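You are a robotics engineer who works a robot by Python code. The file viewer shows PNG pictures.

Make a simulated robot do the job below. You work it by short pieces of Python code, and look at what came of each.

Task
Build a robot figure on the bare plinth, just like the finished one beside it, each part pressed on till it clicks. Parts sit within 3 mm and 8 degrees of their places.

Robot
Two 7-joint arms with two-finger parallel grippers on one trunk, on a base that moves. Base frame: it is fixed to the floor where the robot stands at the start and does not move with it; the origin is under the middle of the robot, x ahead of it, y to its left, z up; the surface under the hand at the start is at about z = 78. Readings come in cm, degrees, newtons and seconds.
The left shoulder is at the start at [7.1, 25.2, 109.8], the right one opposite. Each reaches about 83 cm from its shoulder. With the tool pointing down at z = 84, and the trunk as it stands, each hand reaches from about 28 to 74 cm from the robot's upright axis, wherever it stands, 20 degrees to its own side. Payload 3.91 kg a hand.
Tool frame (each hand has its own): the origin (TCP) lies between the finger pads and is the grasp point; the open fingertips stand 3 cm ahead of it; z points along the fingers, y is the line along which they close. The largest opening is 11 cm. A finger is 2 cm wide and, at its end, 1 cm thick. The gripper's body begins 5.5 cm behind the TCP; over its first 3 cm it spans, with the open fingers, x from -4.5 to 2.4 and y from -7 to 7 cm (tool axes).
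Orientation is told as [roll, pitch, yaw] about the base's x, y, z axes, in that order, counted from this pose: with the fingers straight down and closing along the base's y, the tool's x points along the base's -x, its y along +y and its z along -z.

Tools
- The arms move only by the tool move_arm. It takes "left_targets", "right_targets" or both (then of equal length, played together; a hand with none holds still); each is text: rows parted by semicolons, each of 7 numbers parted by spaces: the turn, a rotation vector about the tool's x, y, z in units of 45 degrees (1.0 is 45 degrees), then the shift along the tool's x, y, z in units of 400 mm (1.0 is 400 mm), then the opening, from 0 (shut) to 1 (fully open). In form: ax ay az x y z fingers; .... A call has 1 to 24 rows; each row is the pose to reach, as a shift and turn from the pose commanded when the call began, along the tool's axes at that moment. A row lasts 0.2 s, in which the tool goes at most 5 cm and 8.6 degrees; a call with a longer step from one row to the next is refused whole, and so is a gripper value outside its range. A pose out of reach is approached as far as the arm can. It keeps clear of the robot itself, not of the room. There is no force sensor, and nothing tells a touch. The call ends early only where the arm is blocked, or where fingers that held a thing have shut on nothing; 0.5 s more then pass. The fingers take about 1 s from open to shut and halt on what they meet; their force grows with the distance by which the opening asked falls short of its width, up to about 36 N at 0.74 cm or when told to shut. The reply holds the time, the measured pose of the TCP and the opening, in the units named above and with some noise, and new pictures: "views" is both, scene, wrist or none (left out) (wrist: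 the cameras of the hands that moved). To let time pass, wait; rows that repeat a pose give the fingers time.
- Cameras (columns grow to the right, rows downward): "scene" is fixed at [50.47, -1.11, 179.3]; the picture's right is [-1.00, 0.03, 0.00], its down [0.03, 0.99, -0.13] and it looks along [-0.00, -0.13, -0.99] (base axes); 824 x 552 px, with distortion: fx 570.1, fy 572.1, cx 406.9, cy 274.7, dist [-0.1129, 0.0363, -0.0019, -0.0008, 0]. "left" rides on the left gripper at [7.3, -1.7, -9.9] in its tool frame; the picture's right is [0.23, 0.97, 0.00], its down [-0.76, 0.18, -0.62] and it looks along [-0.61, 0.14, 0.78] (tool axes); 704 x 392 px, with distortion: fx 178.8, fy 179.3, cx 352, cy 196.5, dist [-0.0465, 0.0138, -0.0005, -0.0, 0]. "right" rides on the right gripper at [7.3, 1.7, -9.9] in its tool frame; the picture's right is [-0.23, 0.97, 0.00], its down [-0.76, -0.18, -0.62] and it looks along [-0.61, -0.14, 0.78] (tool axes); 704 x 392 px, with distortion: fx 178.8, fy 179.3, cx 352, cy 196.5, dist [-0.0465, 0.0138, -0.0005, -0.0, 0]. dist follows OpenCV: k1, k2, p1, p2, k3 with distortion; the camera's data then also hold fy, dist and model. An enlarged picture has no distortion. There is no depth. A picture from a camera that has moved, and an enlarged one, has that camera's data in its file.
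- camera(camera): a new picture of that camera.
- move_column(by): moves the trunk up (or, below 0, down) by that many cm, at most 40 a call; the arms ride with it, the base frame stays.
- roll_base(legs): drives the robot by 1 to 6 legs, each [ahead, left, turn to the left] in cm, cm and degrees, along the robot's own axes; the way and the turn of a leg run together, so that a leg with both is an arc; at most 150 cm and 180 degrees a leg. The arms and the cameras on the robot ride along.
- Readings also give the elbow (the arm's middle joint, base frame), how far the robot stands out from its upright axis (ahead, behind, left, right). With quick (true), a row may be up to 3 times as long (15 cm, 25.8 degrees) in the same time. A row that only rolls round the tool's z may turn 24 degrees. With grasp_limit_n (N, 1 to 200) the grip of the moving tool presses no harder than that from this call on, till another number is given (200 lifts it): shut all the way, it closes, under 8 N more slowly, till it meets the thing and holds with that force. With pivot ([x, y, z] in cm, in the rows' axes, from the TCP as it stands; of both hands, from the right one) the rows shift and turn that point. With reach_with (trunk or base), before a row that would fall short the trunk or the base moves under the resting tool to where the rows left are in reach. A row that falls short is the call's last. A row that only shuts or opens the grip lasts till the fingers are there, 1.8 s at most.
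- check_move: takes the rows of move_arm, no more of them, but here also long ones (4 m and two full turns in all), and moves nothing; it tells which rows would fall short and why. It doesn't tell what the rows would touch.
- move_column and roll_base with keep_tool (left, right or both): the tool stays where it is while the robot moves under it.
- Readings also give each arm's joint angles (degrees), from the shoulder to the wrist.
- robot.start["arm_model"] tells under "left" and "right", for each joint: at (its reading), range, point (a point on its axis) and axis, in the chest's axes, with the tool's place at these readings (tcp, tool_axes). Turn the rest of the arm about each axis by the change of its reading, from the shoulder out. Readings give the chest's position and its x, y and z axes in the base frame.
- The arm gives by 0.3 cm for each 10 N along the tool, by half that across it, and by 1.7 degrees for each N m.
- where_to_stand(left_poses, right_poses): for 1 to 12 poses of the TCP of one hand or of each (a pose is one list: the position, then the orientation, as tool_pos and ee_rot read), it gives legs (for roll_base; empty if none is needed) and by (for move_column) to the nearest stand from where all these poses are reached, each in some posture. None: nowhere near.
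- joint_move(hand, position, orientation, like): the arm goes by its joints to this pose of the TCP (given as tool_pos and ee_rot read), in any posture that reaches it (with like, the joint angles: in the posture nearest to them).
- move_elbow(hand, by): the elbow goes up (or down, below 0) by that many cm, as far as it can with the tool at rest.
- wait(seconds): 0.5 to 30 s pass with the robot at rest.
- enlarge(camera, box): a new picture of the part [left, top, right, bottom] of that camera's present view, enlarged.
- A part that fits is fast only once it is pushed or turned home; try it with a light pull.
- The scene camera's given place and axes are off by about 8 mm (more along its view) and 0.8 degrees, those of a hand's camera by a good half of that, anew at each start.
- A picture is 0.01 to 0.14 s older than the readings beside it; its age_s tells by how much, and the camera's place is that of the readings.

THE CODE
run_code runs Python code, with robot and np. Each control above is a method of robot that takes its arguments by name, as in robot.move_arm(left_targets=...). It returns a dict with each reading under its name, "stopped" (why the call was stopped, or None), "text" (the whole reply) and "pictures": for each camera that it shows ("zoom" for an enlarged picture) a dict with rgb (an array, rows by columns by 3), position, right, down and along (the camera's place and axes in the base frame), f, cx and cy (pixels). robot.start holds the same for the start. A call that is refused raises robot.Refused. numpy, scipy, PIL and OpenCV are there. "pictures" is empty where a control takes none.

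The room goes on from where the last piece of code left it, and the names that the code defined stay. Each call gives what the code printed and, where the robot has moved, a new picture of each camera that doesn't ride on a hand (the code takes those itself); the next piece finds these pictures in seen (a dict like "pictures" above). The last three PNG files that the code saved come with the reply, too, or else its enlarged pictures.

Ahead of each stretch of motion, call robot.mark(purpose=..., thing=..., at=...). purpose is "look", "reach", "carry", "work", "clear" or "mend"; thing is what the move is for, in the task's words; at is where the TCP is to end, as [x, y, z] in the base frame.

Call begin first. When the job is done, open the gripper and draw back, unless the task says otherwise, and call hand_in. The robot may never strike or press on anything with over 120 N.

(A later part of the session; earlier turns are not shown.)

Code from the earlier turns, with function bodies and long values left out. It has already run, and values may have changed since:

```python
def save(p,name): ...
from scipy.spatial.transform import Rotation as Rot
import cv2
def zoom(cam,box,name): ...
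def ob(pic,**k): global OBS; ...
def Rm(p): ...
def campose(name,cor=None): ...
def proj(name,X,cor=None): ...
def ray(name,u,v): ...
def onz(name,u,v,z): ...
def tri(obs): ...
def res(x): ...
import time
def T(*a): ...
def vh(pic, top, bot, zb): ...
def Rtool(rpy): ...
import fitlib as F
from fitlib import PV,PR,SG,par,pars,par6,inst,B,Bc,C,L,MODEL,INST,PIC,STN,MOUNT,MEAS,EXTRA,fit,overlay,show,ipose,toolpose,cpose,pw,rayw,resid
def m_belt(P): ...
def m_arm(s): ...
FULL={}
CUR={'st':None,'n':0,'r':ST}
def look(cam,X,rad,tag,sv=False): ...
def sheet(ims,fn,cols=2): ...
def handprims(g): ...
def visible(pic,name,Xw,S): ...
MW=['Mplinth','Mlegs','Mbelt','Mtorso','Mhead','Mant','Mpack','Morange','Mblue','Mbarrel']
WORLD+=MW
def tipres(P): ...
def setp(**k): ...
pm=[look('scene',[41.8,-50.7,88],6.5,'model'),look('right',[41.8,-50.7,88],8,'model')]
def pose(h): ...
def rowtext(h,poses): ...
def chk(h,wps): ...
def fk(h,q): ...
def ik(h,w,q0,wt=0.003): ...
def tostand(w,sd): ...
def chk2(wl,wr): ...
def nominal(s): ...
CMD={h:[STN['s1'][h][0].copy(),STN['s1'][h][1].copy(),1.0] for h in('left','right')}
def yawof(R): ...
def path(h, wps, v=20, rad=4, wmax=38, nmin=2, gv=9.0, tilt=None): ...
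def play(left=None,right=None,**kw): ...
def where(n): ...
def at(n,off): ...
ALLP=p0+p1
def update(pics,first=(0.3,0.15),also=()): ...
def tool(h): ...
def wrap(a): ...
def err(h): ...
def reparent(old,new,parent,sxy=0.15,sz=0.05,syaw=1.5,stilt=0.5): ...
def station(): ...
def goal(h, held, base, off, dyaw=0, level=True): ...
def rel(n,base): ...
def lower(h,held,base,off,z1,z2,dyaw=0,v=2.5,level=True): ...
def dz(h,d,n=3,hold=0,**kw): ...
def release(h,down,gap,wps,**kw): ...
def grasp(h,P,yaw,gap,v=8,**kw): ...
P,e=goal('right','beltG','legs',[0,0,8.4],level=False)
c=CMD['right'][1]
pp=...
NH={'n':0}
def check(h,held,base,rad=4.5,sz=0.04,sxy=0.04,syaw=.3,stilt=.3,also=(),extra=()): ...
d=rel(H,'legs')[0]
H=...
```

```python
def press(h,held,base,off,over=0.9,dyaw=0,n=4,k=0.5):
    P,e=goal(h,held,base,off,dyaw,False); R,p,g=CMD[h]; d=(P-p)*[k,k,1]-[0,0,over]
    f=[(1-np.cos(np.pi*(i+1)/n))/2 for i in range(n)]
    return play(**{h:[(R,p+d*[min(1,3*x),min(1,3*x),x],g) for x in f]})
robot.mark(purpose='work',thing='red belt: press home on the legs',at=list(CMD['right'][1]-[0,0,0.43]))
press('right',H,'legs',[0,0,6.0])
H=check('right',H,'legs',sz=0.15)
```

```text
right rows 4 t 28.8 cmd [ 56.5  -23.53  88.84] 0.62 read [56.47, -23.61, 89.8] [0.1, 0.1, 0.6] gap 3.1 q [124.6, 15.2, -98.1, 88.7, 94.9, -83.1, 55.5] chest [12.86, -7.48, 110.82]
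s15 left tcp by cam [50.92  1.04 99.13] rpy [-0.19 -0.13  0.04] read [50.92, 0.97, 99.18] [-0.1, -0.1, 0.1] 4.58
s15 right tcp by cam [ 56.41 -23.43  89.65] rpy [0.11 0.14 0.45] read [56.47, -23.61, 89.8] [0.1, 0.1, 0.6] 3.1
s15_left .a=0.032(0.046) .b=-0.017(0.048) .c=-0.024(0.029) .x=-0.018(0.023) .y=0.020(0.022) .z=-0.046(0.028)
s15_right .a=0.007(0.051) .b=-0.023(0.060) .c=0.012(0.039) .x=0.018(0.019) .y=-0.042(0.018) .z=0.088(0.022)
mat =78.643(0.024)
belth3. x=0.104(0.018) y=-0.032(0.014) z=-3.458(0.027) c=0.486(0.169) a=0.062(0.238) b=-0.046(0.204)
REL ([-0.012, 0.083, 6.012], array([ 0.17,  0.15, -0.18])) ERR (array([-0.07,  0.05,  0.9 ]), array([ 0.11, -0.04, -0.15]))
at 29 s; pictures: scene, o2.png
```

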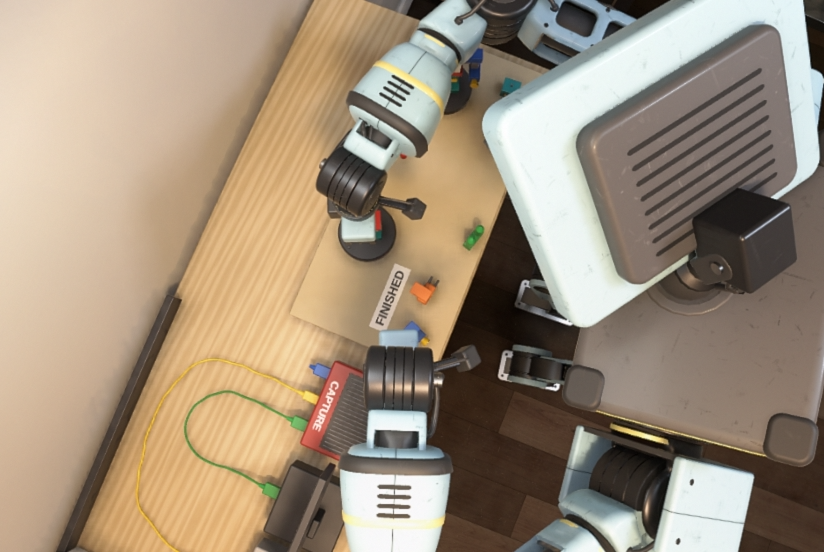

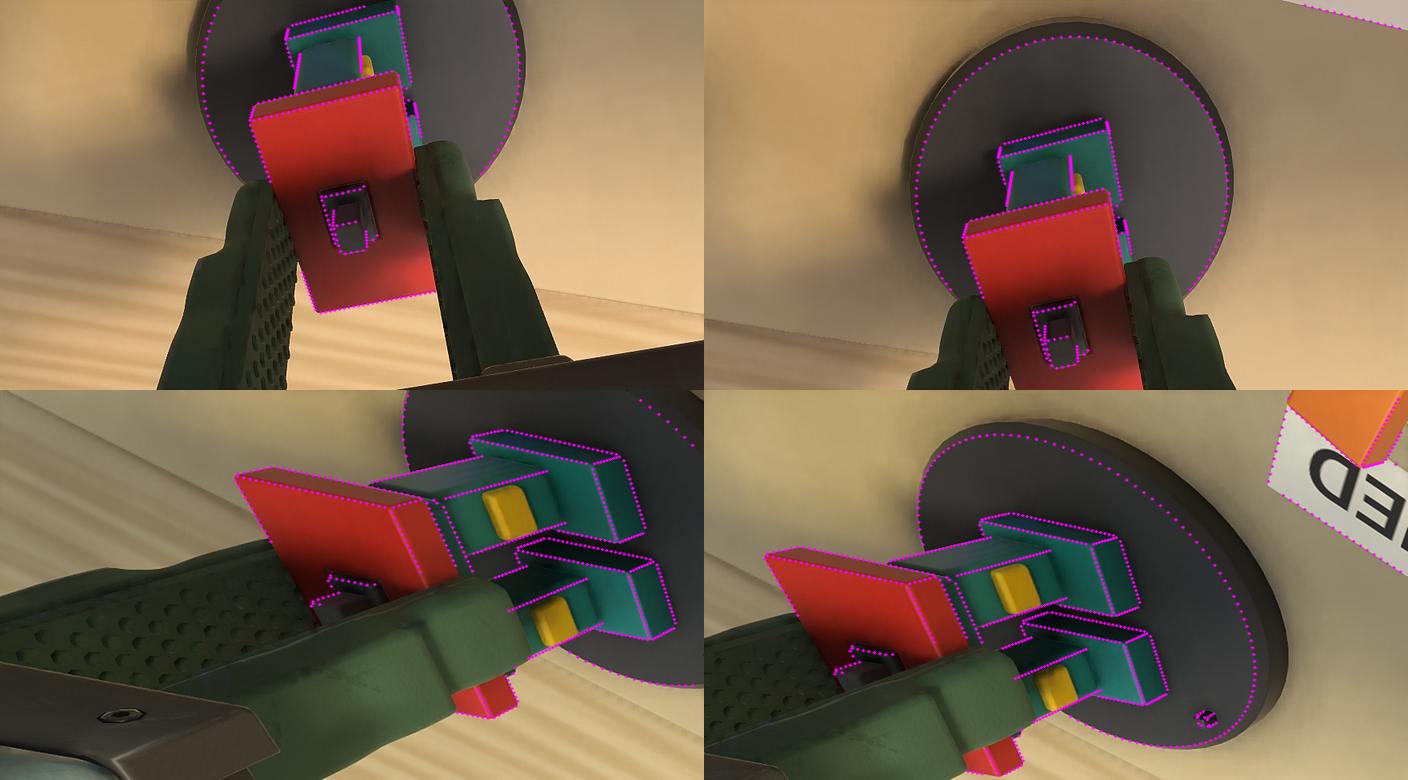

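```python
PLOF={st:'plinth1' for st in STN}; CUR['pl']='plinth1'
_ipose=F.ipose
def ipose(P,name,st=None):
    if name=='PL': name=PLOF.get(st,CUR['pl'])
    return _ipose(P,name,st)
F.ipose=ipose
INST['legs']['parent']='PL'
_station2=station
def station():
    st=_station2(); PLOF[st]=CUR['pl']; return st
def newplinth(lifted):
    old=CUR['pl']; new='plinth_'+CUR['st']
    inst(new,'plinth',PV[old+'.x'],PV[old+'.y'],0,PV[old+'.c'],None,sxy=0.15,sz=0.2 if lifted else 0.002,syaw=.5,stilt=.6 if lifted else .01)
    WORLD[WORLD.index(old)]=new; CUR['pl']=new; PLOF[CUR['st']]=new; return new
def check(h,held,base,rad=4.5,sz=0.04,sxy=0.04,syaw=.3,stilt=.3,pl=None,extra=()):
    station(); NH['n']+=1; new=INST[held]['model']+'h%d'%NH['n']; reparent(held,new,h,sxy=sxy,sz=sz,syaw=syaw,stilt=stilt)
    also=[newplinth(pl=='lift')] if pl else []
    o='left' if h=='right' else 'right'; p=CUR['pl']
    pp=update([look(h,new,rad,'part'),look(h,p,6,'plinth'),look(o,new,rad,'part'),look(o,p,6,'plinth'),look(h,'label',6,'label'),look(o,'label',6,'label')]+[look(*x) for x in extra],also=[new,*also])
    show(new+'.',*[a+'.' for a in also]); print('REL',rel(new,base),'ERR',err(h))
    sheet([overlay(n) for n in pp[:4]],'o2.png'); return new
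robot.mark(purpose='work',thing='red belt: check with a light pull',at=list(CMD['right'][1]+[0,0,0.9]))
dz('right',0.9+0.27,3)
H=check('right',H,'legs',pl='lift')
```

```text
right rows 3 t 29.8 cmd [ 56.5  -23.53  90.01] 0.62 read [56.5, -23.64, 90.03] [0.1, 0.3, 0.6] gap 3.1 q [124.8, 15.3, -97.8, 89.0, 95.0, -83.6, 55.6] chest [13.14, -7.51, 110.73]
s16 left tcp by cam [51.09  1.04 99.01] rpy [-0.08 -0.09  0.06] read [51.09, 1.02, 99.09] [-0.1, -0.1, 0.1] 4.58
s16 right tcp by cam [ 56.36 -23.59  89.98] rpy [0.15 0.14 0.53] read [56.5, -23.64, 90.03] [0.1, 0.3, 0.6] 3.1
s16_left .a=-0.052(0.053) .b=-0.009(0.054) .c=-0.034(0.041) .x=-0.085(0.024) .y=-0.025(0.023) .z=0.058(0.028)
s16_right .a=-0.024(0.059) .b=0.031(0.061) .c=-0.041(0.046) .x=0.056(0.020) .y=0.011(0.021) .z=-0.047(0.023)
mat =78.645(0.023)
belth4. x=0.113(0.017) y=-0.032(0.014) z=-3.469(0.023) c=0.478(0.170) a=0.056(0.242) b=-0.014(0.205)
plinth_s16. x=56.562(0.021) y=-23.584(0.019) z=0.045(0.019) c=0.911(0.208) a=0.681(0.089) b=-0.060(0.099)
REL ([-0.019, 0.084, 6.148], array([-0.49,  0.3 , -0.04])) ERR (array([-0.08, -0.05, -0.07]), array([ 0.12,  0.  , -0.13]))
at 30 s; pictures: scene, o2.png
```

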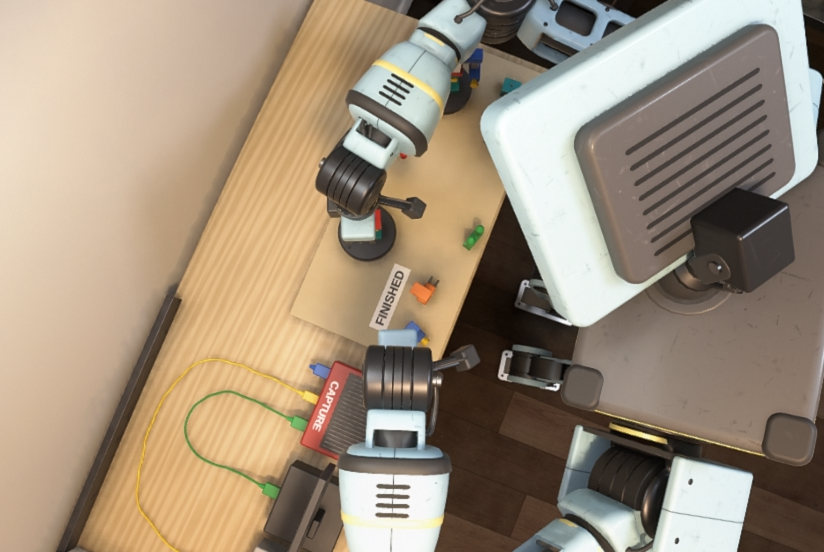

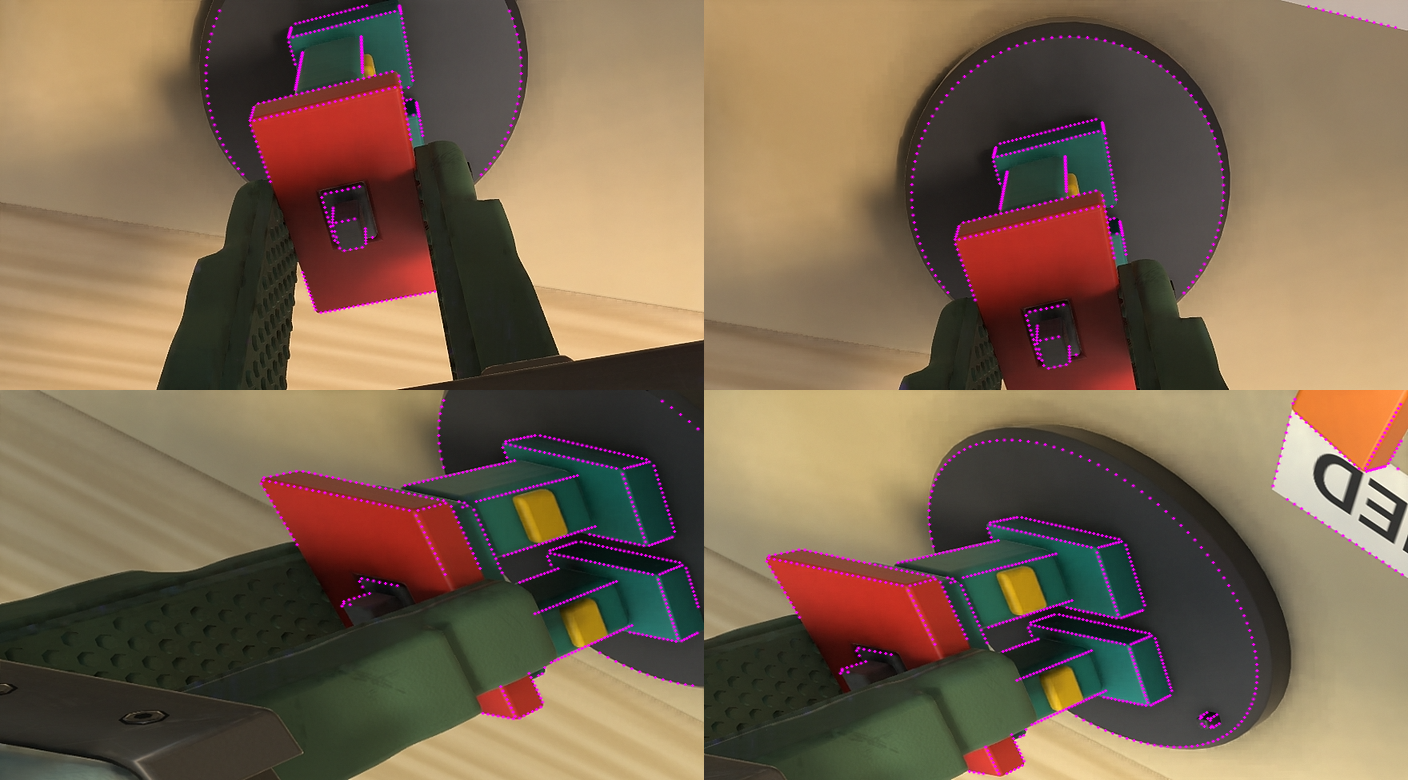

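```python
a=look('right',at(H,[0,0,1]),1.6,'hole'); b=look('left',at(H,[0,0,1]),2.5,'hole')
def hole_on(pic,n,uv):
    Ro,to=ipose(PV,n,PIC[pic]['st']); out=[]
    for u,v in uv:
        t,d=rayw(pic,u,v); t=(t-to)@Ro; d=d@Ro; out.append(t+d*(PV['be_h']-t[2])/d[2])
    return np.array(out)
def rect(pic,n,z,half=3.0,pxcm=130,c=(0,0)):
    Ro,to=ipose(PV,n,PIC[pic]['st']); N=int(2*half*pxcm); g=(np.arange(N)+.5)/pxcm-half
    X,Y=np.meshgrid(g+c[0],-g+c[1]); W=np.c_[X.ravel(),Y.ravel(),np.full(N*N,z)]@Ro.T+to; uv=pw(pic,W).astype(np.float32)
    I=cv2.remap(PIC[pic]['p']['rgb'],uv[:,0].reshape(N,N),uv[:,1].reshape(N,N),cv2.INTER_CUBIC)
    I=(255*(I/255.)**0.75).astype(np.uint8)
    for k in np.arange(-half,half,0.5):
        for l in np.arange(-half,half,0.5): cv2.circle(I,(int((k+half)*pxcm),int((l+half)*pxcm)),3 if abs(k)+abs(l)<.01 else 1,(0,255,255),-1)
    return I
sheet([rect('s9_r_belt','belt0',1.0,2,180),rect('s10_r_belt','belt0',1.0,2,180),rect('s0_s_belt0','belt0',1.0,2,180),rect(a,H,1.0,2,180)],'o1.png')
sheet([(255*(PIC[n]['p']['rgb']/255.)**0.6).astype(np.uint8) for n in(a,b)],'o2.png')
show('be_','lg_')
```

```text
be_ w=5.366(0.006) d=3.194(0.005) h=0.943(0.008) hw=1.550(0.200) hd=1.150(0.200) bw=1.176(0.014) bd=0.153(0.007)
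lg_ hw=4.548(0.007) hd=2.161(0.005) h=5.970(0.008) h0=5.017(0.010) fx=1.502(0.002) fw=2.200(0.004) fy0=-1.189(0.004) fy1=2.010(0.004) fh=1.298(0.007) s1w=1.403(0.010) s1d=0.998(0.006) s1h=1.137(0.010) s2w=0.776(0.010) s2d=0.589(0.007) s2h=1.932(0.009) lw=1.445(0.007) ld=1.734(0.009)
at 30 s; pictures: o1.png, o2.png
```

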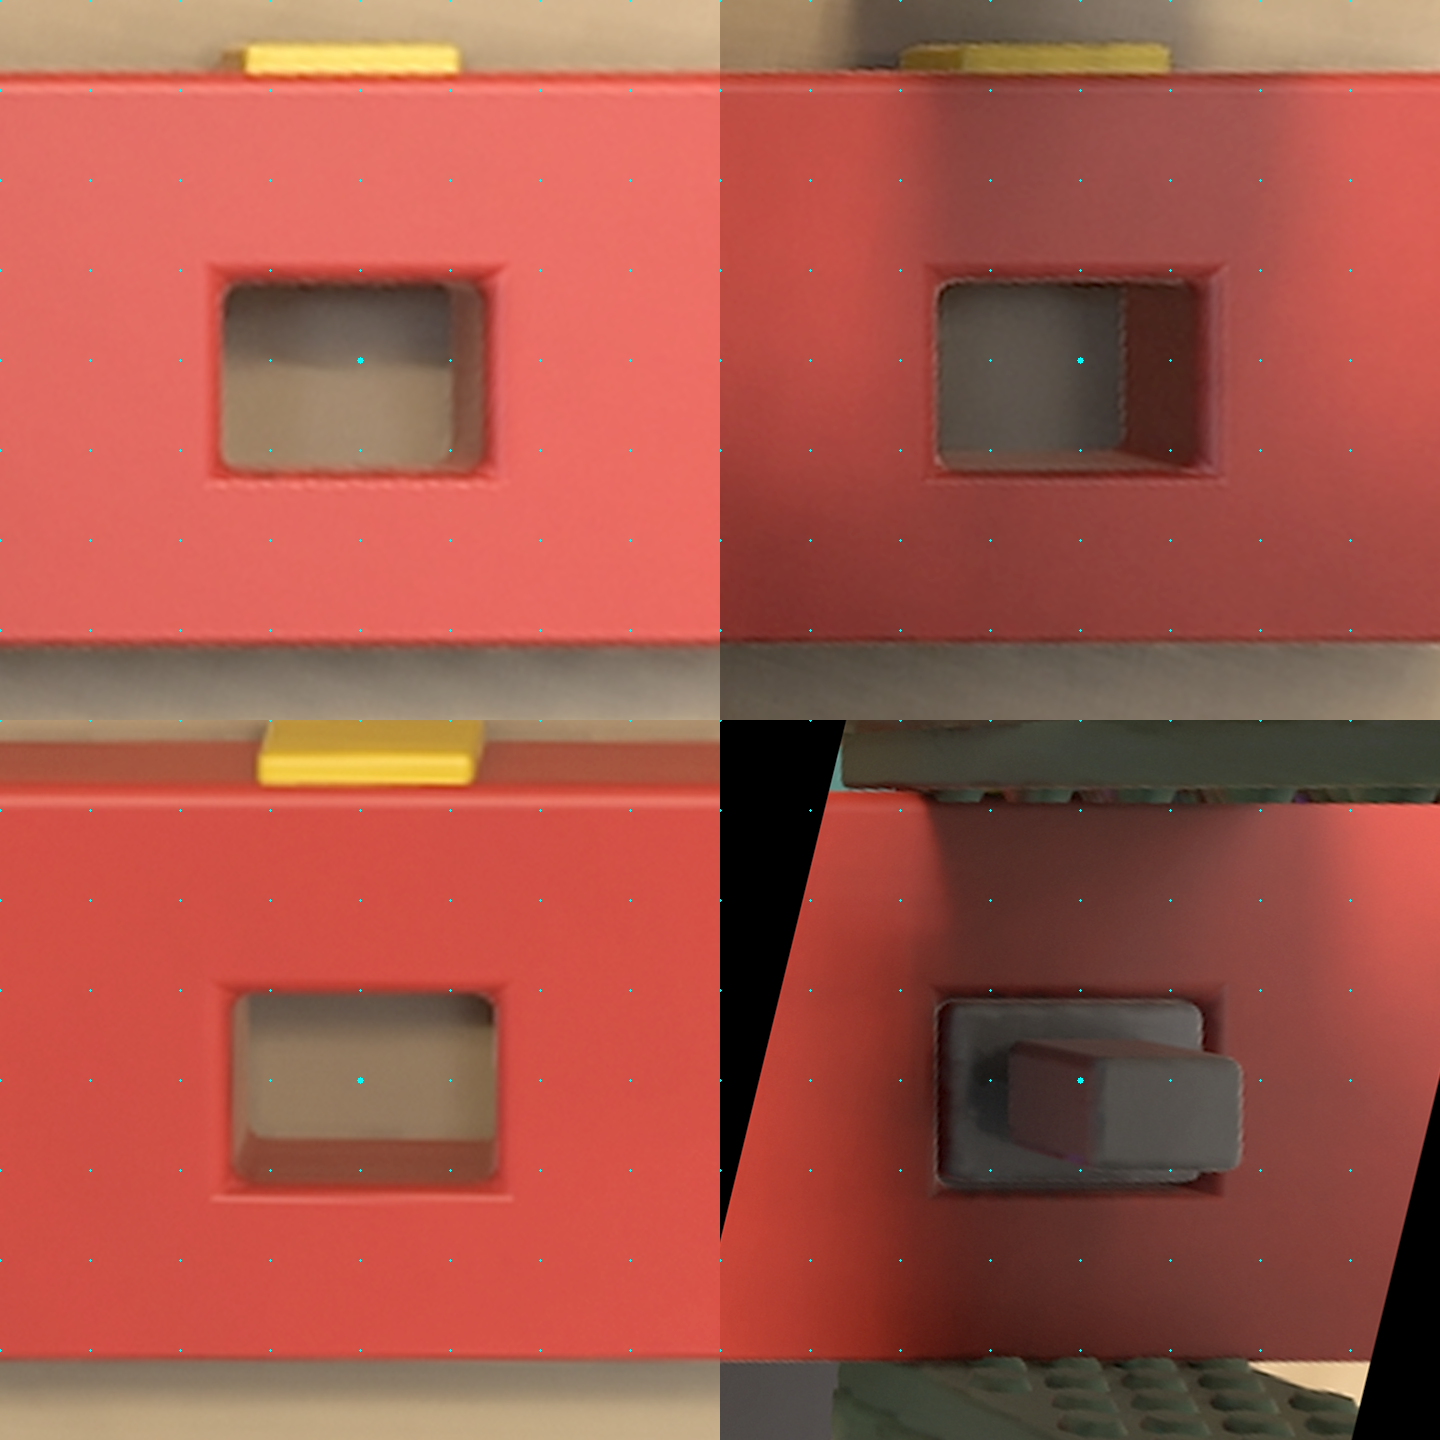

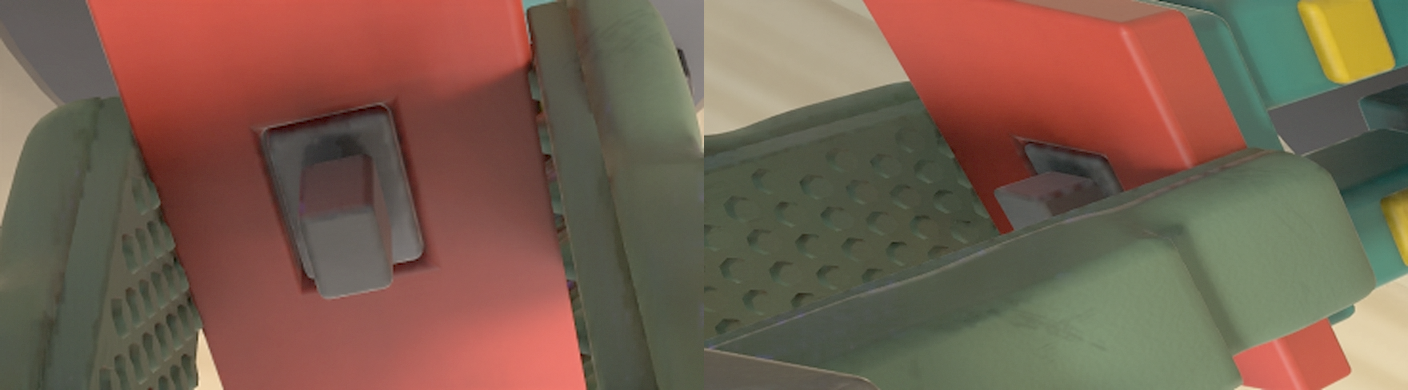

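```python
def refree(st,sz=0.1):
    old=PLOF[st]; new='plinthF_'+st
    inst(new,'plinth',PV[old+'.x'],PV[old+'.y'],0,PV[old+'.c'],None,sxy=0.1,sz=sz,syaw=.5,stilt=.6); PLOF[st]=new
    pics=[n for n in ALLP if PIC[n]['st']==st]
    for n in pics:
        PIC[n]['world']=[new if w==old else w for w in PIC[n]['world']]; MEAS.pop((n,old),None)
    fit(pics,lambda k:not k.startswith('M'),rngs=(0.1,0.06),allkeys=True); show(new+'.')
    hd=[w for w in PIC[pics[0]]['world'] if INST[w]['parent'] in('left','right')][0]
    Rb,tb=ipose(PV,'legs',st); R,t=ipose(PV,hd,st); print(st,hd,np.round(Rb.T@(t-tb),3).tolist(),Rot.from_matrix(Rb.T@R).as_euler('xyz',degrees=True))
for st in('s14','s15'): refree(st)
print(rel(H,'legs'))
```

```text
plinthF_s14. x=56.544(0.020) y=-23.575(0.019) z=0.004(0.019) c=0.988(0.201) a=0.132(0.093) b=-0.044(0.104)
s14 belth2 [0.017, 0.084, 6.434] [ 0.09  0.15 -0.11]
plinthF_s15. x=56.554(0.020) y=-23.579(0.019) z=-0.008(0.019) c=0.956(0.196) a=0.082(0.090) b=0.006(0.099)
s15 belth3 [-0.013, 0.087, 6.016] [ 0.15  0.12 -0.09]
([-0.019, 0.084, 6.148], array([-0.49,  0.3 , -0.05]))
at 30 s; pictures: none, as the robot has not moved
```

```python
R,p,g=CMD['right']; zs=90.01-0.27
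robot.mark(purpose='work',thing='red belt: lift clear and press home again',at=[p[0],p[1]+0.08,zs])
p=p+[0.01,0.08,0]
rows=[(R,np.array([p[0],p[1],zs+z]),0.0) for z in(0.5,1.0,1.35,1.35,1.1,0.7,0.3,0.05,-0.03)]
play(right=rows)
H=check('right',H,'legs',pl='lift')
```

```text
right rows 9 t 31.9 cmd [ 56.51 -23.45  89.71] 0.62 read [56.48, -23.53, 89.82] [0.0, 0.2, 0.6] gap 3.1 q [125.3, 15.1, -98.6, 89.0, 95.4, -83.0, 55.7] chest [13.11, -7.52, 110.73]
s17 left tcp by cam [51.08  1.04 99.  ] rpy [-0.07 -0.09  0.06] read [51.08, 1.01, 99.08] [-0.1, -0.1, 0.1] 4.58
s17 right tcp by cam [ 56.37 -23.49  89.9 ] rpy [0.04 0.07 0.61] read [56.48, -23.53, 89.82] [0.0, 0.2, 0.6] 3.1
s17_left .a=-0.053(0.053) .b=-0.002(0.054) .c=-0.020(0.041) .x=-0.078(0.024) .y=-0.017(0.023) .z=0.064(0.028)
s17_right .a=-0.025(0.059) .b=0.010(0.061) .c=-0.086(0.045) .x=0.045(0.019) .y=0.008(0.020) .z=-0.130(0.022)
mat =78.652(0.022)
belth5. x=0.115(0.016) y=-0.033(0.013) z=-3.476(0.023) c=0.465(0.169) a=0.046(0.240) b=-0.030(0.205)
plinth_s17. x=56.563(0.020) y=-23.590(0.019) z=-0.003(0.019) c=0.868(0.191) a=0.057(0.090) b=0.022(0.101)
REL ([-0.03, 0.094, 6.023], array([0.06, 0.1 , 0.03])) ERR (array([-0.1 , -0.03,  0.06]), array([ 0.01, -0.08, -0.1 ]))
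at 32 s; pictures: scene, o2.png
```

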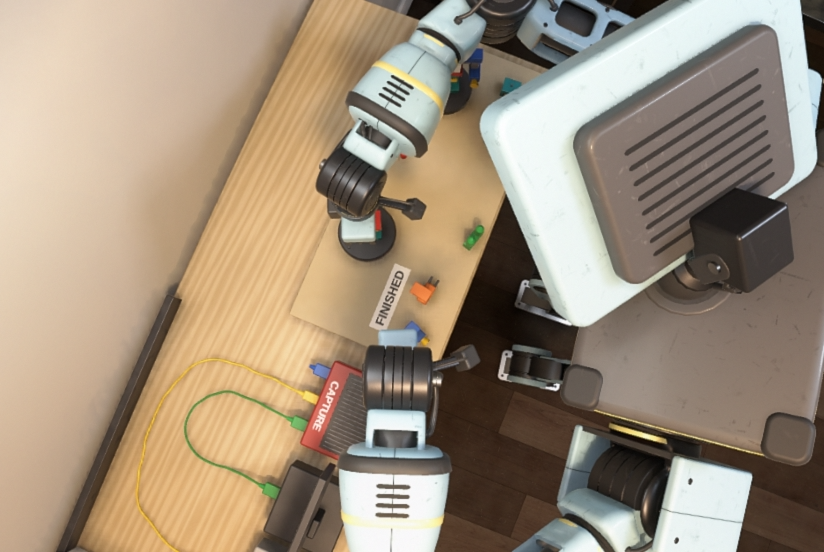

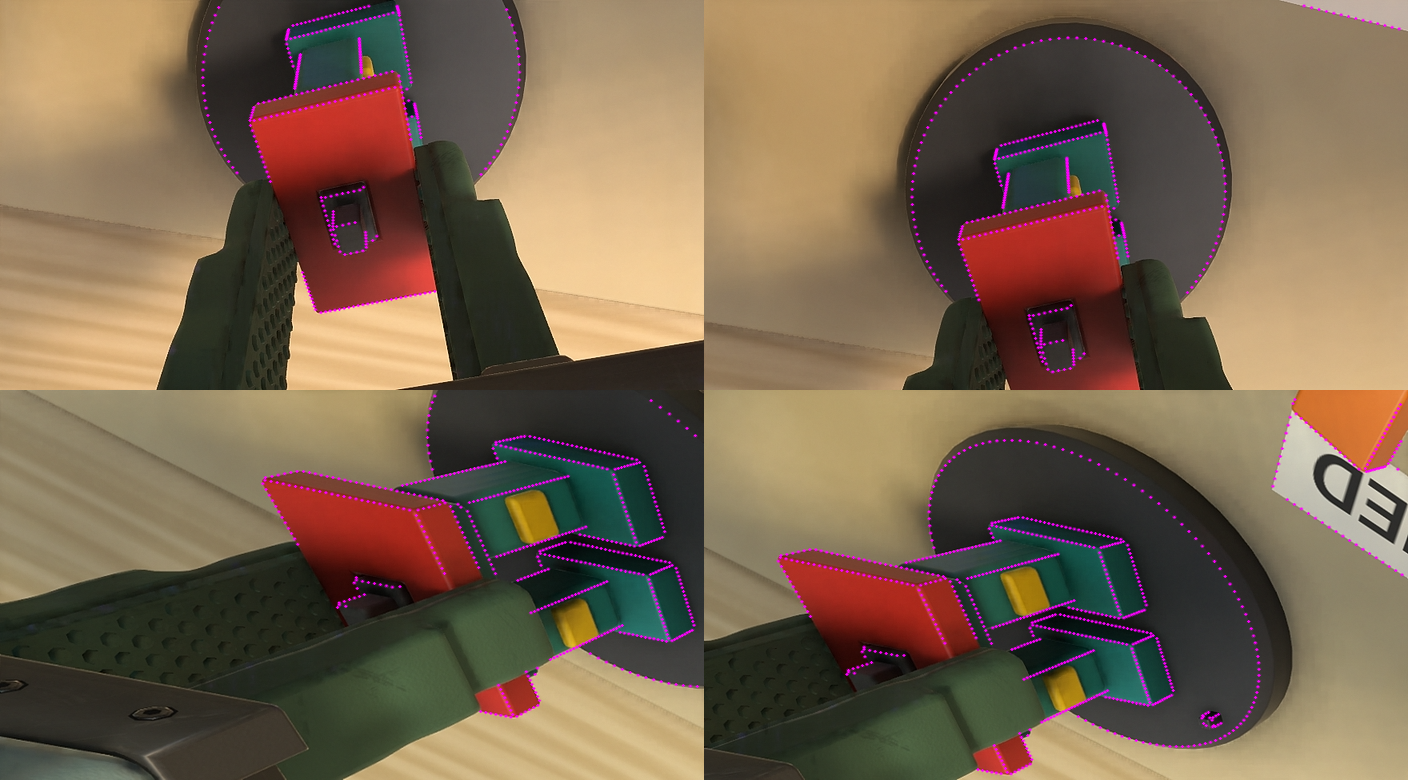

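```python
R,p,g=CMD['right']; zs=p[2]+0.06
rows=[(R,np.array([p[0]+0.03,p[1],zs+z]),0.0) for z in(-0.4,-1.0,-1.4,-1.4,-1.4,-0.8,-0.1,0.25)]
play(right=rows)
H=check('right',H,'legs',pl='lift',sz=0.15)
```

```text
right rows 8 t 34.0 cmd [ 56.54 -23.45  90.02] 0.62 read [56.55, -23.42, 90.01] [0.0, 0.2, 0.7] gap 3.1 q [125.2, 15.1, -97.9, 89.0, 95.3, -83.6, 55.7] chest [13.12, -7.52, 110.73]
s18 left tcp by cam [51.09  1.04 99.03] rpy [-0.08 -0.12  0.07] read [51.09, 1.01, 99.11] [-0.1, -0.1, 0.1] 4.58
s18 right tcp by cam [ 56.36 -23.5   90.05] rpy [0.05 0.22 0.49] read [56.55, -23.42, 90.01] [0.0, 0.2, 0.7] 3.1
s18_left .a=-0.048(0.053) .b=-0.001(0.053) .c=-0.043(0.040) .x=-0.073(0.023) .y=-0.021(0.022) .z=0.047(0.028)
s18_right .a=0.012(0.060) .b=-0.007(0.061) .c=0.001(0.045) .x=0.067(0.019) .y=0.019(0.020) .z=-0.008(0.023)
mat =78.651(0.022)
belth6. x=0.113(0.016) y=-0.033(0.013) z=-3.473(0.026) c=0.461(0.168) a=0.028(0.239) b=-0.010(0.207)
plinth_s18. x=56.561(0.019) y=-23.592(0.019) z=-0.009(0.019) c=0.871(0.186) a=0.066(0.097) b=0.017(0.105)
REL ([-0.025, 0.098, 6.303], array([ 0.09,  0.27, -0.  ])) ERR (array([-0.12, -0.03,  0.02]), array([ 0.06,  0.06, -0.13]))
at 34 s; pictures: scene, o2.png
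```

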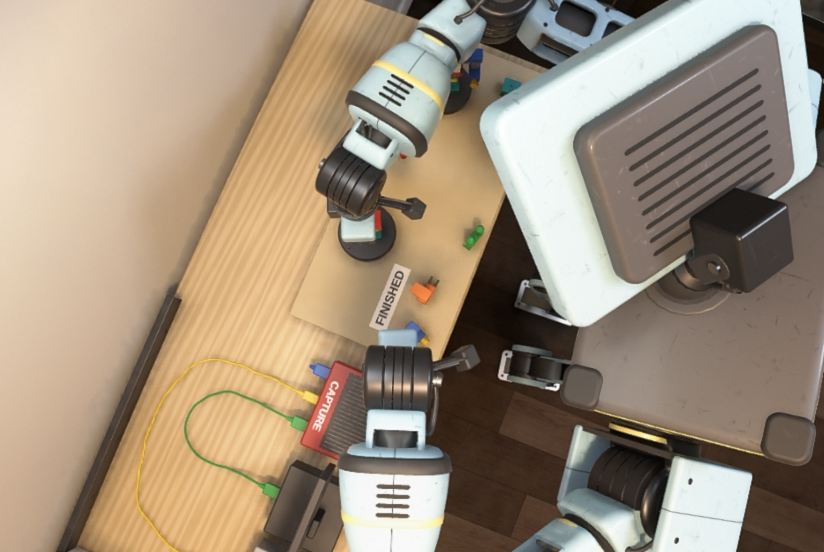

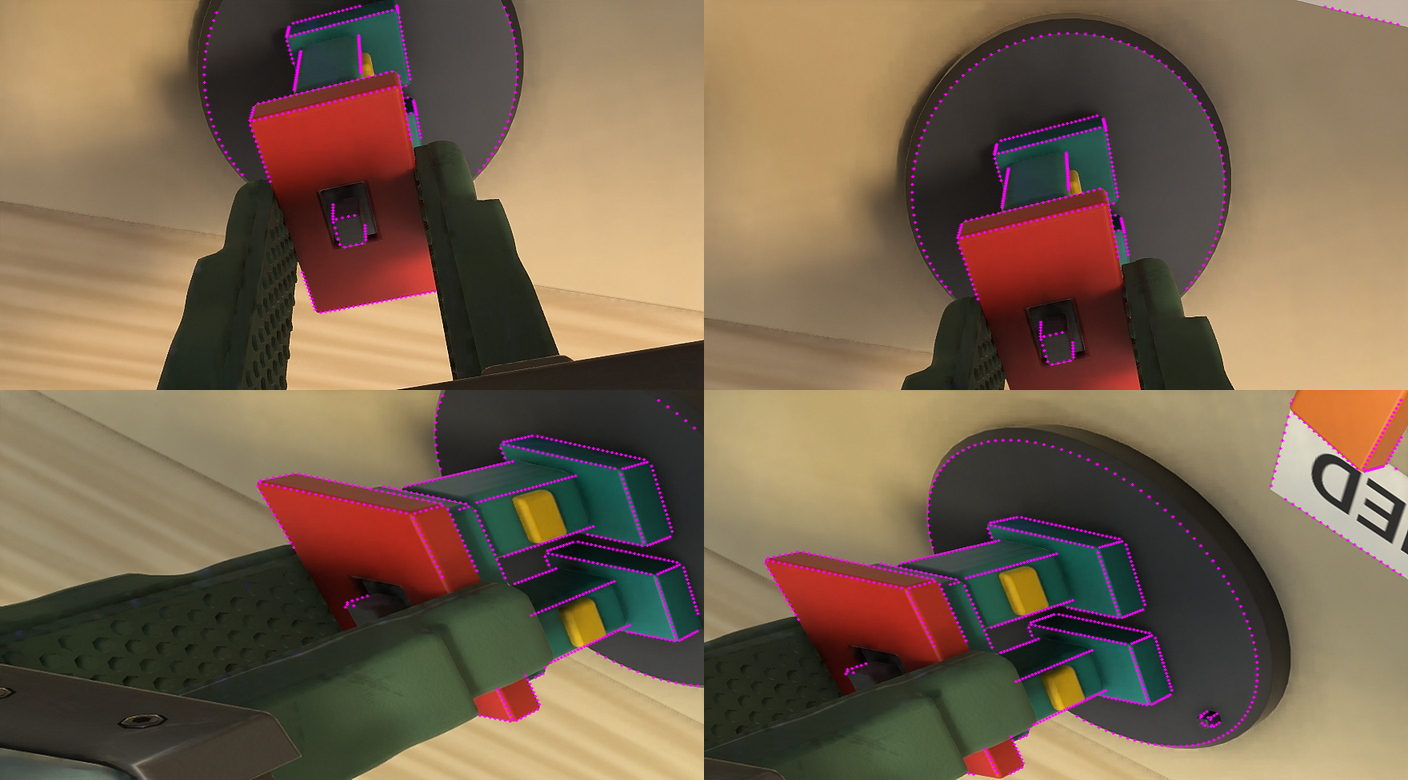

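```python
for n in('Mbelt','Mtorso','Mhead','Mant'):
    SG[n+'.x']=SG[n+'.y']=0.15
PV['Mbelt.y']=0.1; PV['Mbelt.z']=6.0
SG['Mlegs.x']=SG['Mlegs.y']=0.002; SG['Mlegs.z']=0.02
fit(pm,lambda k:k.startswith('Mplinth'),rngs=(0.4,0.3,0.2),only=MW)
fit(pm,lambda k:k.startswith('M'),rngs=(0.15,0.1,0.06),only=MW)
show(*MW)
for k in list(MEAS):
    if k[0] in pm: MEAS.pop(k)
sheet([cv2.resize(PIC[pm[0]]['p']['rgb'][240:460,270:570],None,fx=2.6,fy=2.6,interpolation=cv2.INTER_CUBIC),overlay(pm[0],scale=2.6,crop=(270,240,570,460)),cv2.resize(PIC[pm[1]]['p']['rgb'][70:250,290:520],None,fx=3.3,fy=3.3,interpolation=cv2.INTER_CUBIC),overlay(pm[1],scale=3.3,crop=(290,70,520,250))],'o1.png')
```

```text
Mplinth .x=41.787(0.006) .y=-51.003(0.014) .c=-3.550(0.113)
Mlegs .z=1.591(0.017)
Mbelt .x=-0.014(0.010) .y=0.087(0.034) .z=5.986(0.060)
Mtorso .x=-0.007(0.009) .y=-0.019(0.031) .z=7.070(0.051)
Mhead .x=-0.012(0.009) .y=-0.007(0.034) .z=3.841(0.058)
Mant .x=0.011(0.016) .y=0.009(0.037) .z=2.402(0.060)
Mpack .x=0.005(0.012) .y=-2.500(0.034) .z=0.868(0.057)
Morange .x=4.066(0.008) .y=0.061(0.104) .z=-1.570(0.183)
Mblue .x=-4.051(0.008) .y=0.010(0.032) .z=-1.669(0.053)
Mbarrel .x=3.209(0.015) .y=3.176(0.032) .z=1.539(0.058)
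at 34 s; pictures: o1.png
```

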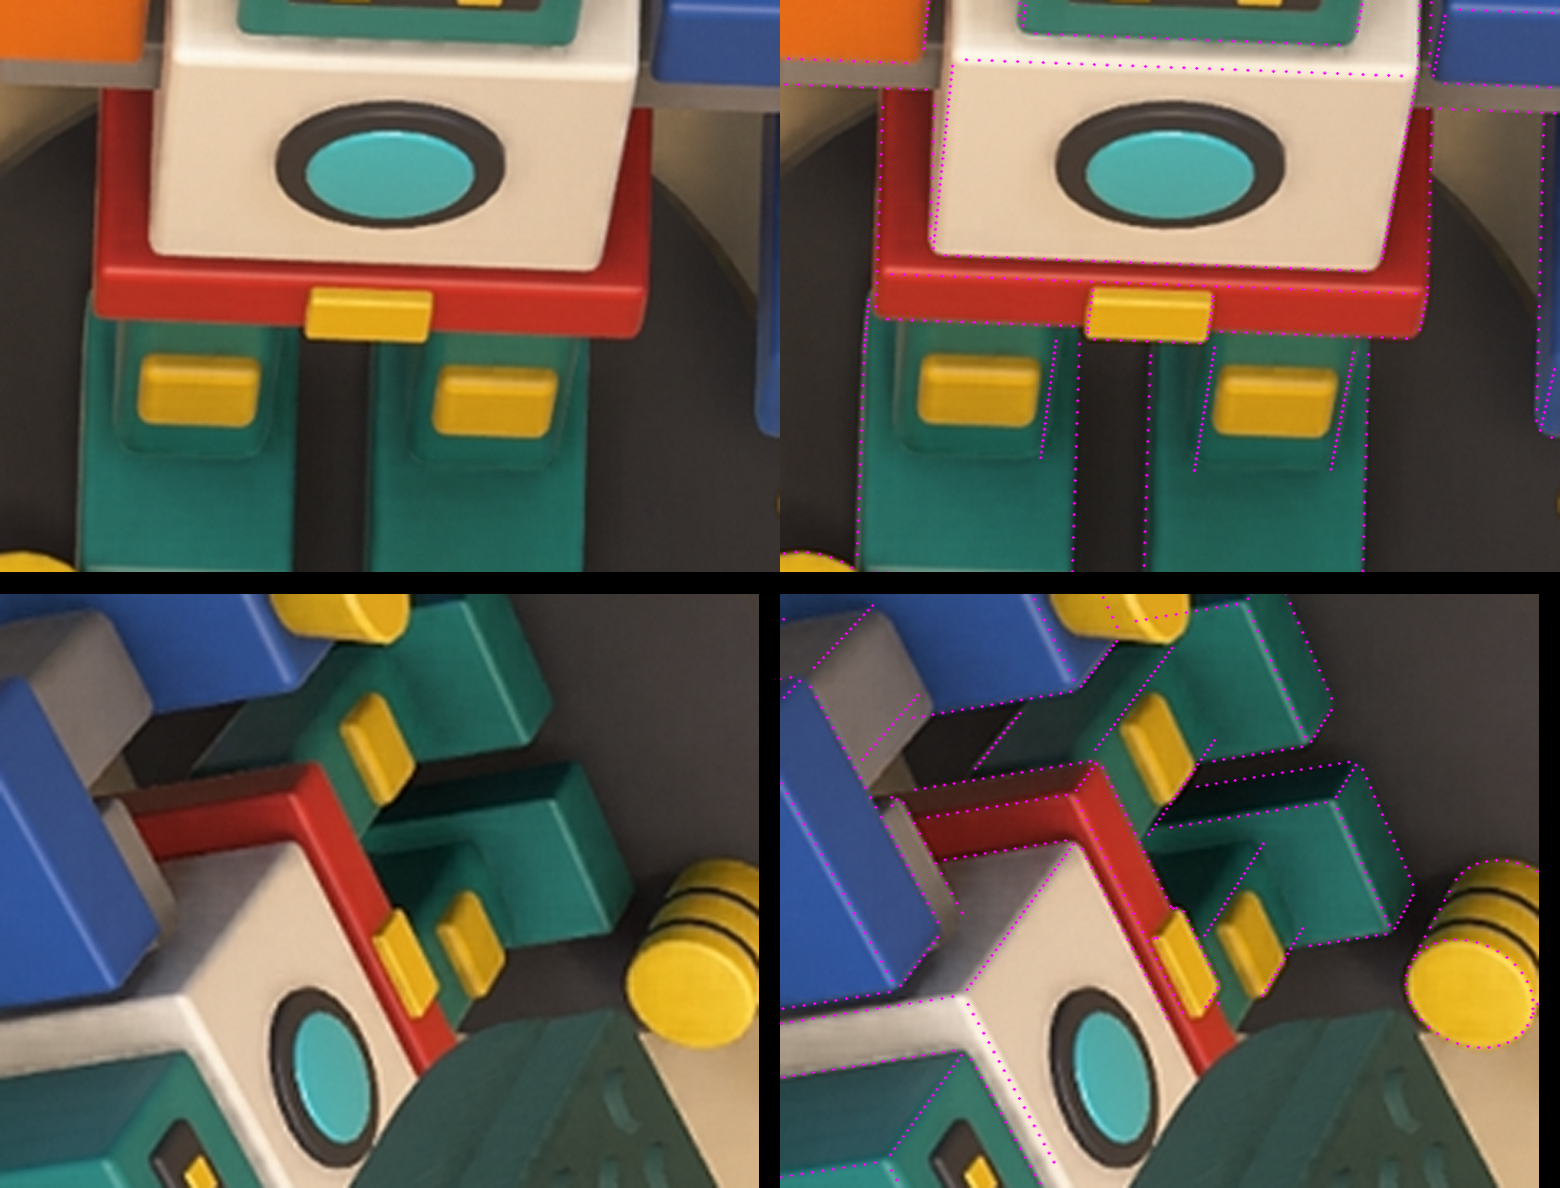

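```python
c=CMD['right'][1]; P=at('barrel0',[0,0.25,0.9+3])
robot.mark(purpose='clear',thing='red belt',at=[c[0],c[1],93])
play(right=release('right',0.30,4.6,[(c[0],c[1],93.0,0.6,4.6)],v=14))
robot.mark(purpose='reach',thing='yellow barrel',at=list(P))
play(right=path('right',[(P[0]+1.0,P[1]+1.5,92,-86,4.2),(P[0],P[1],P[2]+4.5,-90,4.0),(P[0],P[1],P[2]+2.5,-90,4.0)],rad=[4,1],tilt=(0,0)))
print(CUR['r']['right_elbow'])
station(); newplinth(False)
inst('belt','belt',0,0.1,6.01,0,'legs',sxy=0.04,sz=0.05,syaw=1.5,stilt=.2); WORLD[WORLD.index(H)]='belt'
pp=update([look('right','barrel0',3.5,'barrel'),look('right','ant0',3.5,'ant'),look('right','torso0',5,'torso'),look('left','legs',6,'legs'),look('left','label',6,'label'),look('scene','legs',6.5,'legs'),look('left',P+[-2,-3,5],12,'hand')],also=[CUR['pl'],'belt'])
show(CUR['pl']+'.','belt.','barrel0','cam_right'); print(tool('right'),err('right'))
sheet([overlay(n) for n in pp]+[FULL['right']['rgb']],'o2.png')
```

```text
right rows 5 t 35.7 cmd [ 56.54 -23.45  93.  ] 0.6 read [56.6, -23.47, 92.93] [0.0, 0.2, 0.6] gap 4.6 q [128.1, 15.2, -97.0, 88.7, 98.1, -85.4, 55.3] chest [13.09, -7.54, 110.75]
right rows 16 t 39.4 cmd [ 48.68 -42.18  85.05] -90.0 read [48.63, -42.23, 84.99] [-0.1, -0.2, -89.8] gap 3.96 q [125.5, 46.0, -107.3, 107.0, 89.8, -76.4, 133.3] chest [13.09, -7.54, 110.79]
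[25.28, -60.06, 111.29]
s19 left tcp by cam [51.09  1.03 98.98] rpy [-0.07 -0.08  0.07] read [51.09, 1.01, 99.06] [-0.1, 0.0, 0.1] 4.58
s19 right tcp by cam [ 48.69 -42.22  85.06] rpy [ -0.13  -0.09 -89.81] read [48.63, -42.23, 84.99] [-0.1, -0.2, -89.8] 3.96
out of view left hand
s19_left .a=-0.060(0.049) .b=0.001(0.050) .c=-0.026(0.030) .x=-0.065(0.022) .y=-0.007(0.020) .z=0.063(0.028)
s19_right .a=-0.005(0.069) .b=-0.036(0.063) .c=-0.088(0.043) .x=0.175(0.024) .y=0.177(0.025) .z=-0.049(0.026)
mat =78.651(0.021)
plinth_s19. x=56.555(0.016) y=-23.609(0.016) c=0.851(0.208)
belt. x=0.000(0.008) y=0.080(0.011) z=6.004(0.017) c=0.093(0.244) a=-0.053(0.176) b=0.049(0.169)
barrel0 .x=48.648(0.020) .y=-42.444(0.020)
cam_right .a=-0.150(0.032) .b=0.166(0.031) .c=0.134(0.033) .x=-0.191(0.013) .y=0.107(0.016) .z=-0.030(0.020)
(array([ 48.87, -42.04,  85.01]), array([ -0.09,  -0.09, -89.9 ])) (array([ 0.19,  0.14, -0.04]), array([-0.09, -0.09,  0.1 ]))
at 39 s; pictures: scene
```

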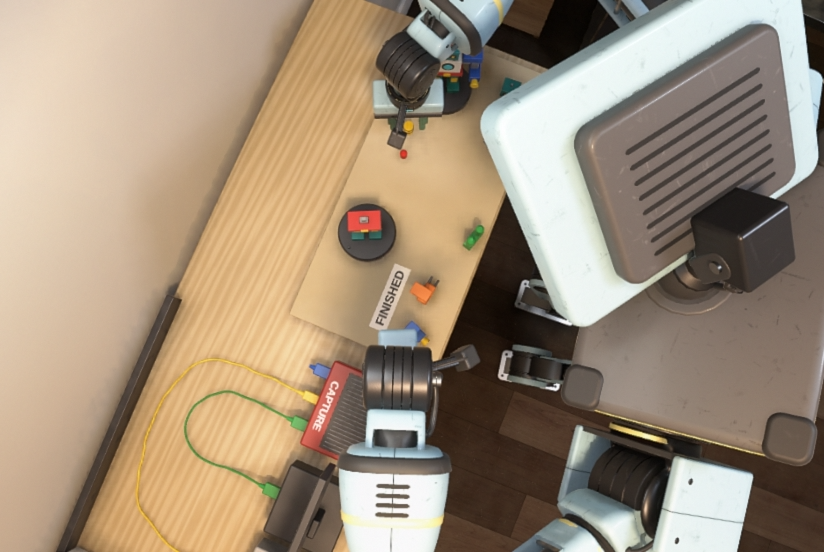

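```python
for h in('left','right'):
    for c in 'xyz': par('bias_%s.%s'%(h,c),0,0.12)
def toolpose(P,st,h):
    R,t,g,k=STN[st][h]; dR,dt=F.six(P,k); return dR@R,t+dt+np.array([P['bias_%s.x'%h],P['bias_%s.y'%h],P['bias_%s.z'%h]])
F.toolpose=toolpose
_sheet=sheet; NS={'n':0}
def sheet(ims,fn='o.png',cols=2):
    NS['n']+=1; _sheet(ims,'v%03d_%s'%(NS['n'],fn),cols)
t0=time.time(); fit(pp,lambda k:not k.startswith('M'),rngs=(0.1,0.06),allkeys=True); print(time.time()-t0)
show('bias_left','bias_right','cam_left','cam_right','s19_right','tip','mat','barrel0'); print(tool('right'),err('right'))
a=look('scene',P+[-2,-3,5],9,'hand')
sheet([overlay(n) for n in pp[:4]]+[FULL['right']['rgb'],PIC[a]['p']['rgb']])
```

```text
6.362609386444092
bias_left .x=-0.056(0.039) .y=-0.077(0.038) .z=0.034(0.084)
bias_right .x=0.077(0.038) .y=0.036(0.037) .z=-0.008(0.084)
cam_left .a=-0.084(0.033) .b=-0.256(0.036) .c=-0.321(0.039) .x=0.345(0.015) .y=-0.216(0.017) .z=0.672(0.025)
cam_right .a=-0.149(0.032) .b=0.191(0.034) .c=0.091(0.037) .x=-0.210(0.014) .y=0.101(0.017) .z=-0.013(0.023)
s19_right .a=-0.009(0.069) .b=-0.032(0.063) .c=-0.084(0.043) .x=0.152(0.026) .y=0.152(0.026) .z=-0.031(0.027)
tip _x=0.935(0.011) _y=-0.061(0.014) _z=3.053(0.025)
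mat =78.676(0.085)
barrel0 .x=48.690(0.035) .y=-42.423(0.036)
(array([ 48.92, -42.03,  85.02]), array([ -0.1 ,  -0.1 , -89.89])) (array([ 0.24,  0.15, -0.03]), array([-0.1 , -0.1 ,  0.11]))
at 39 s; pictures: v001_o.png
```

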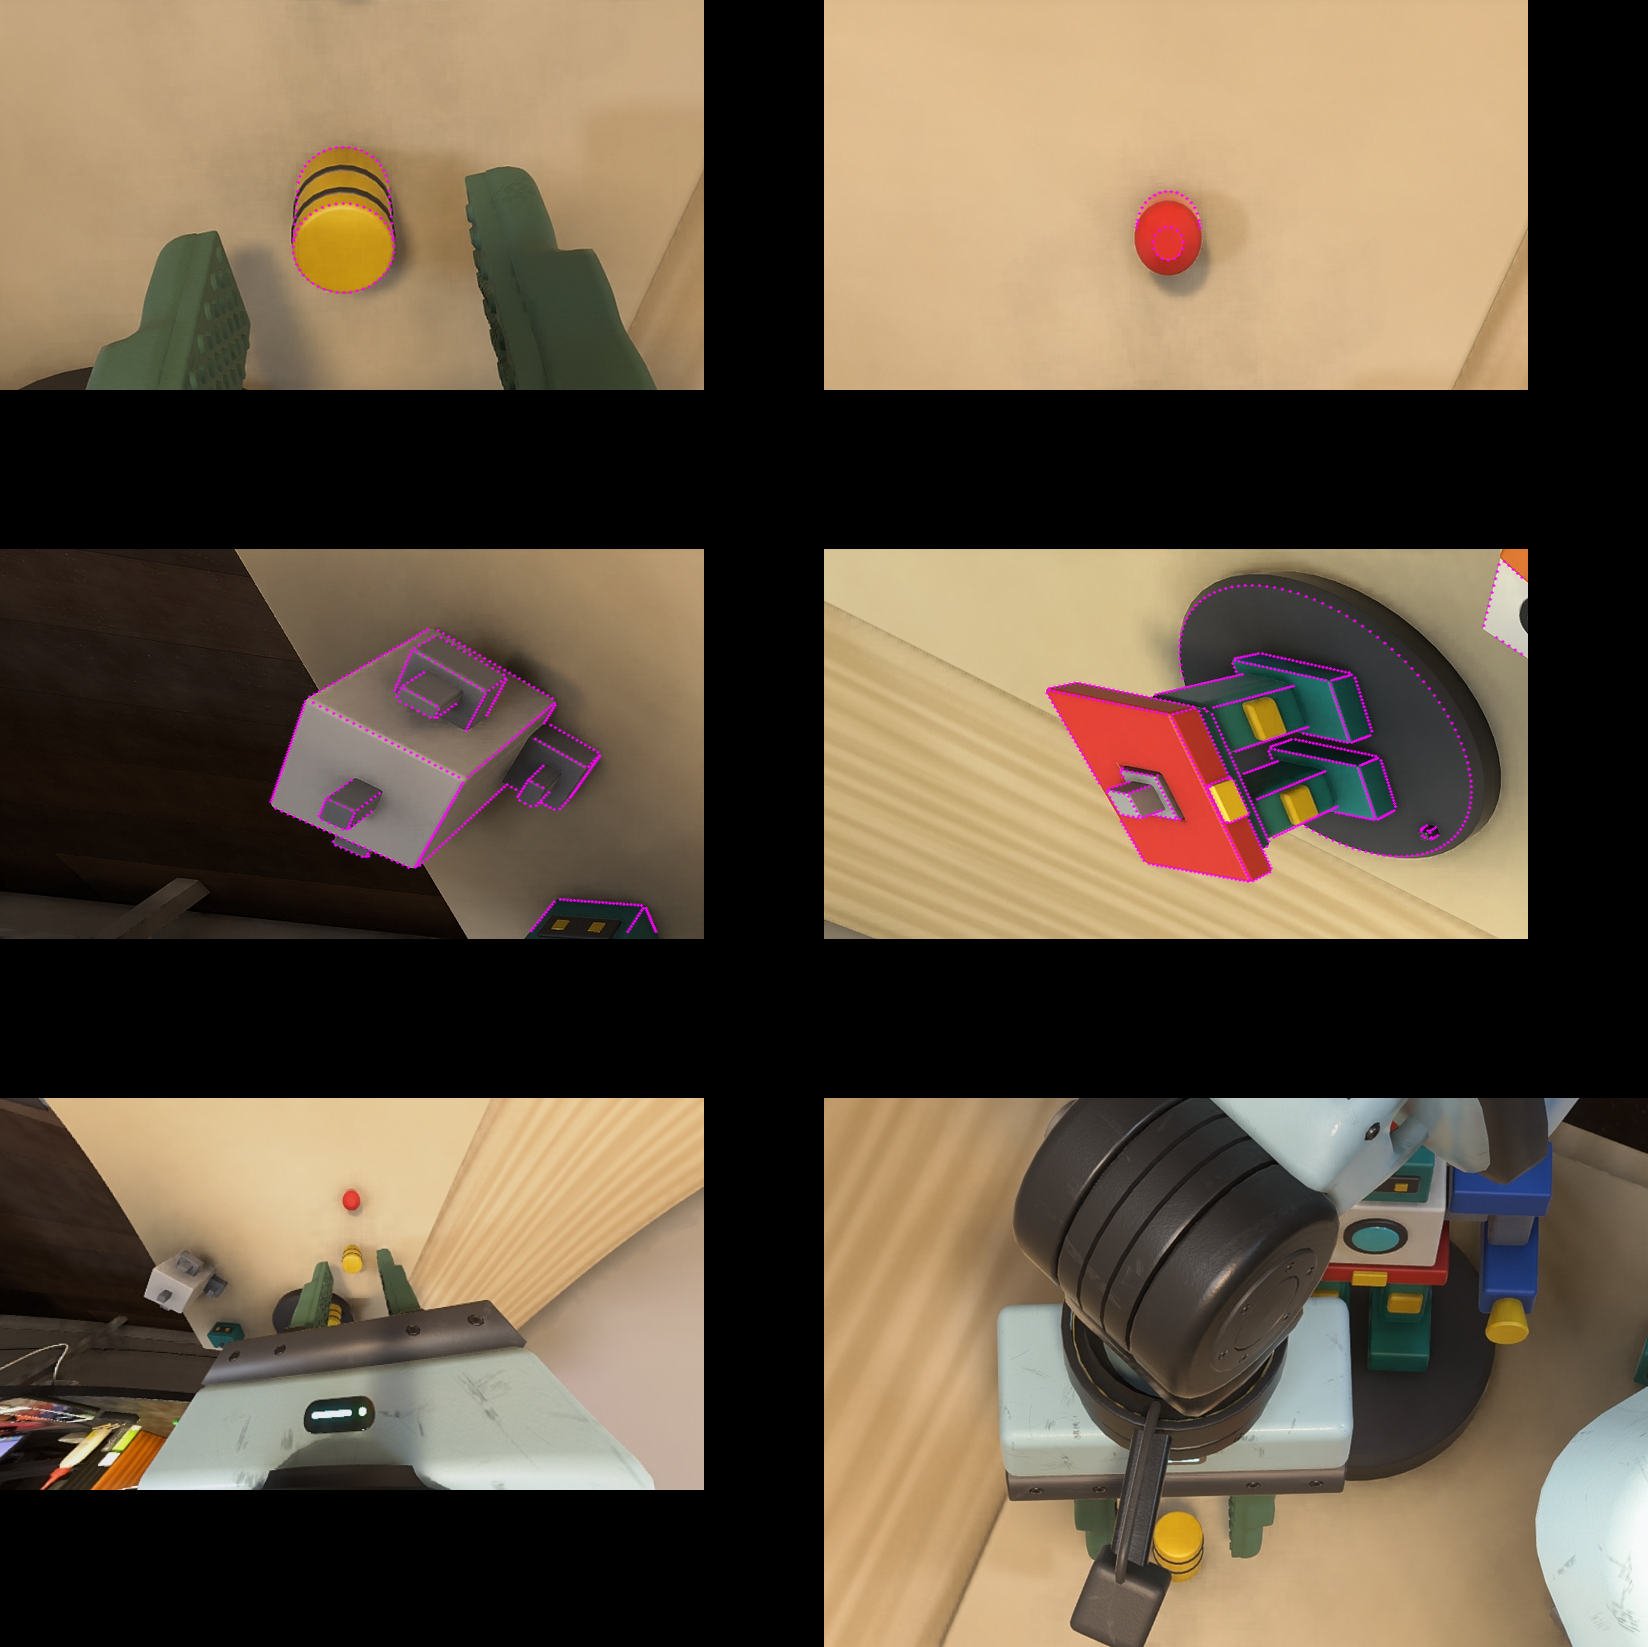

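```python
show('an_','ant0','ba_')
a=look('scene','ant0',2.5,'ant'); b=look('right','ant0',1.5,'ant2'); c_=look('scene','barrel0',2.5,'bar')
sheet([overlay('s0_s_ant0'),overlay(a),overlay(b),overlay('s9_r_ant',scale=2,crop=(100,100,450,300)),PIC[b]['p']['rgb'],overlay(c_)])
```

```text
an_ r=0.678(0.005) h=0.999(0.200) h2=1.614(0.024) r2=0.299(0.009)
ant0 .x=49.729(0.034) .y=-37.585(0.035)
ba_ r=0.888(0.003) h=2.329(0.016)
at 39 s; pictures: v002_o.png
```

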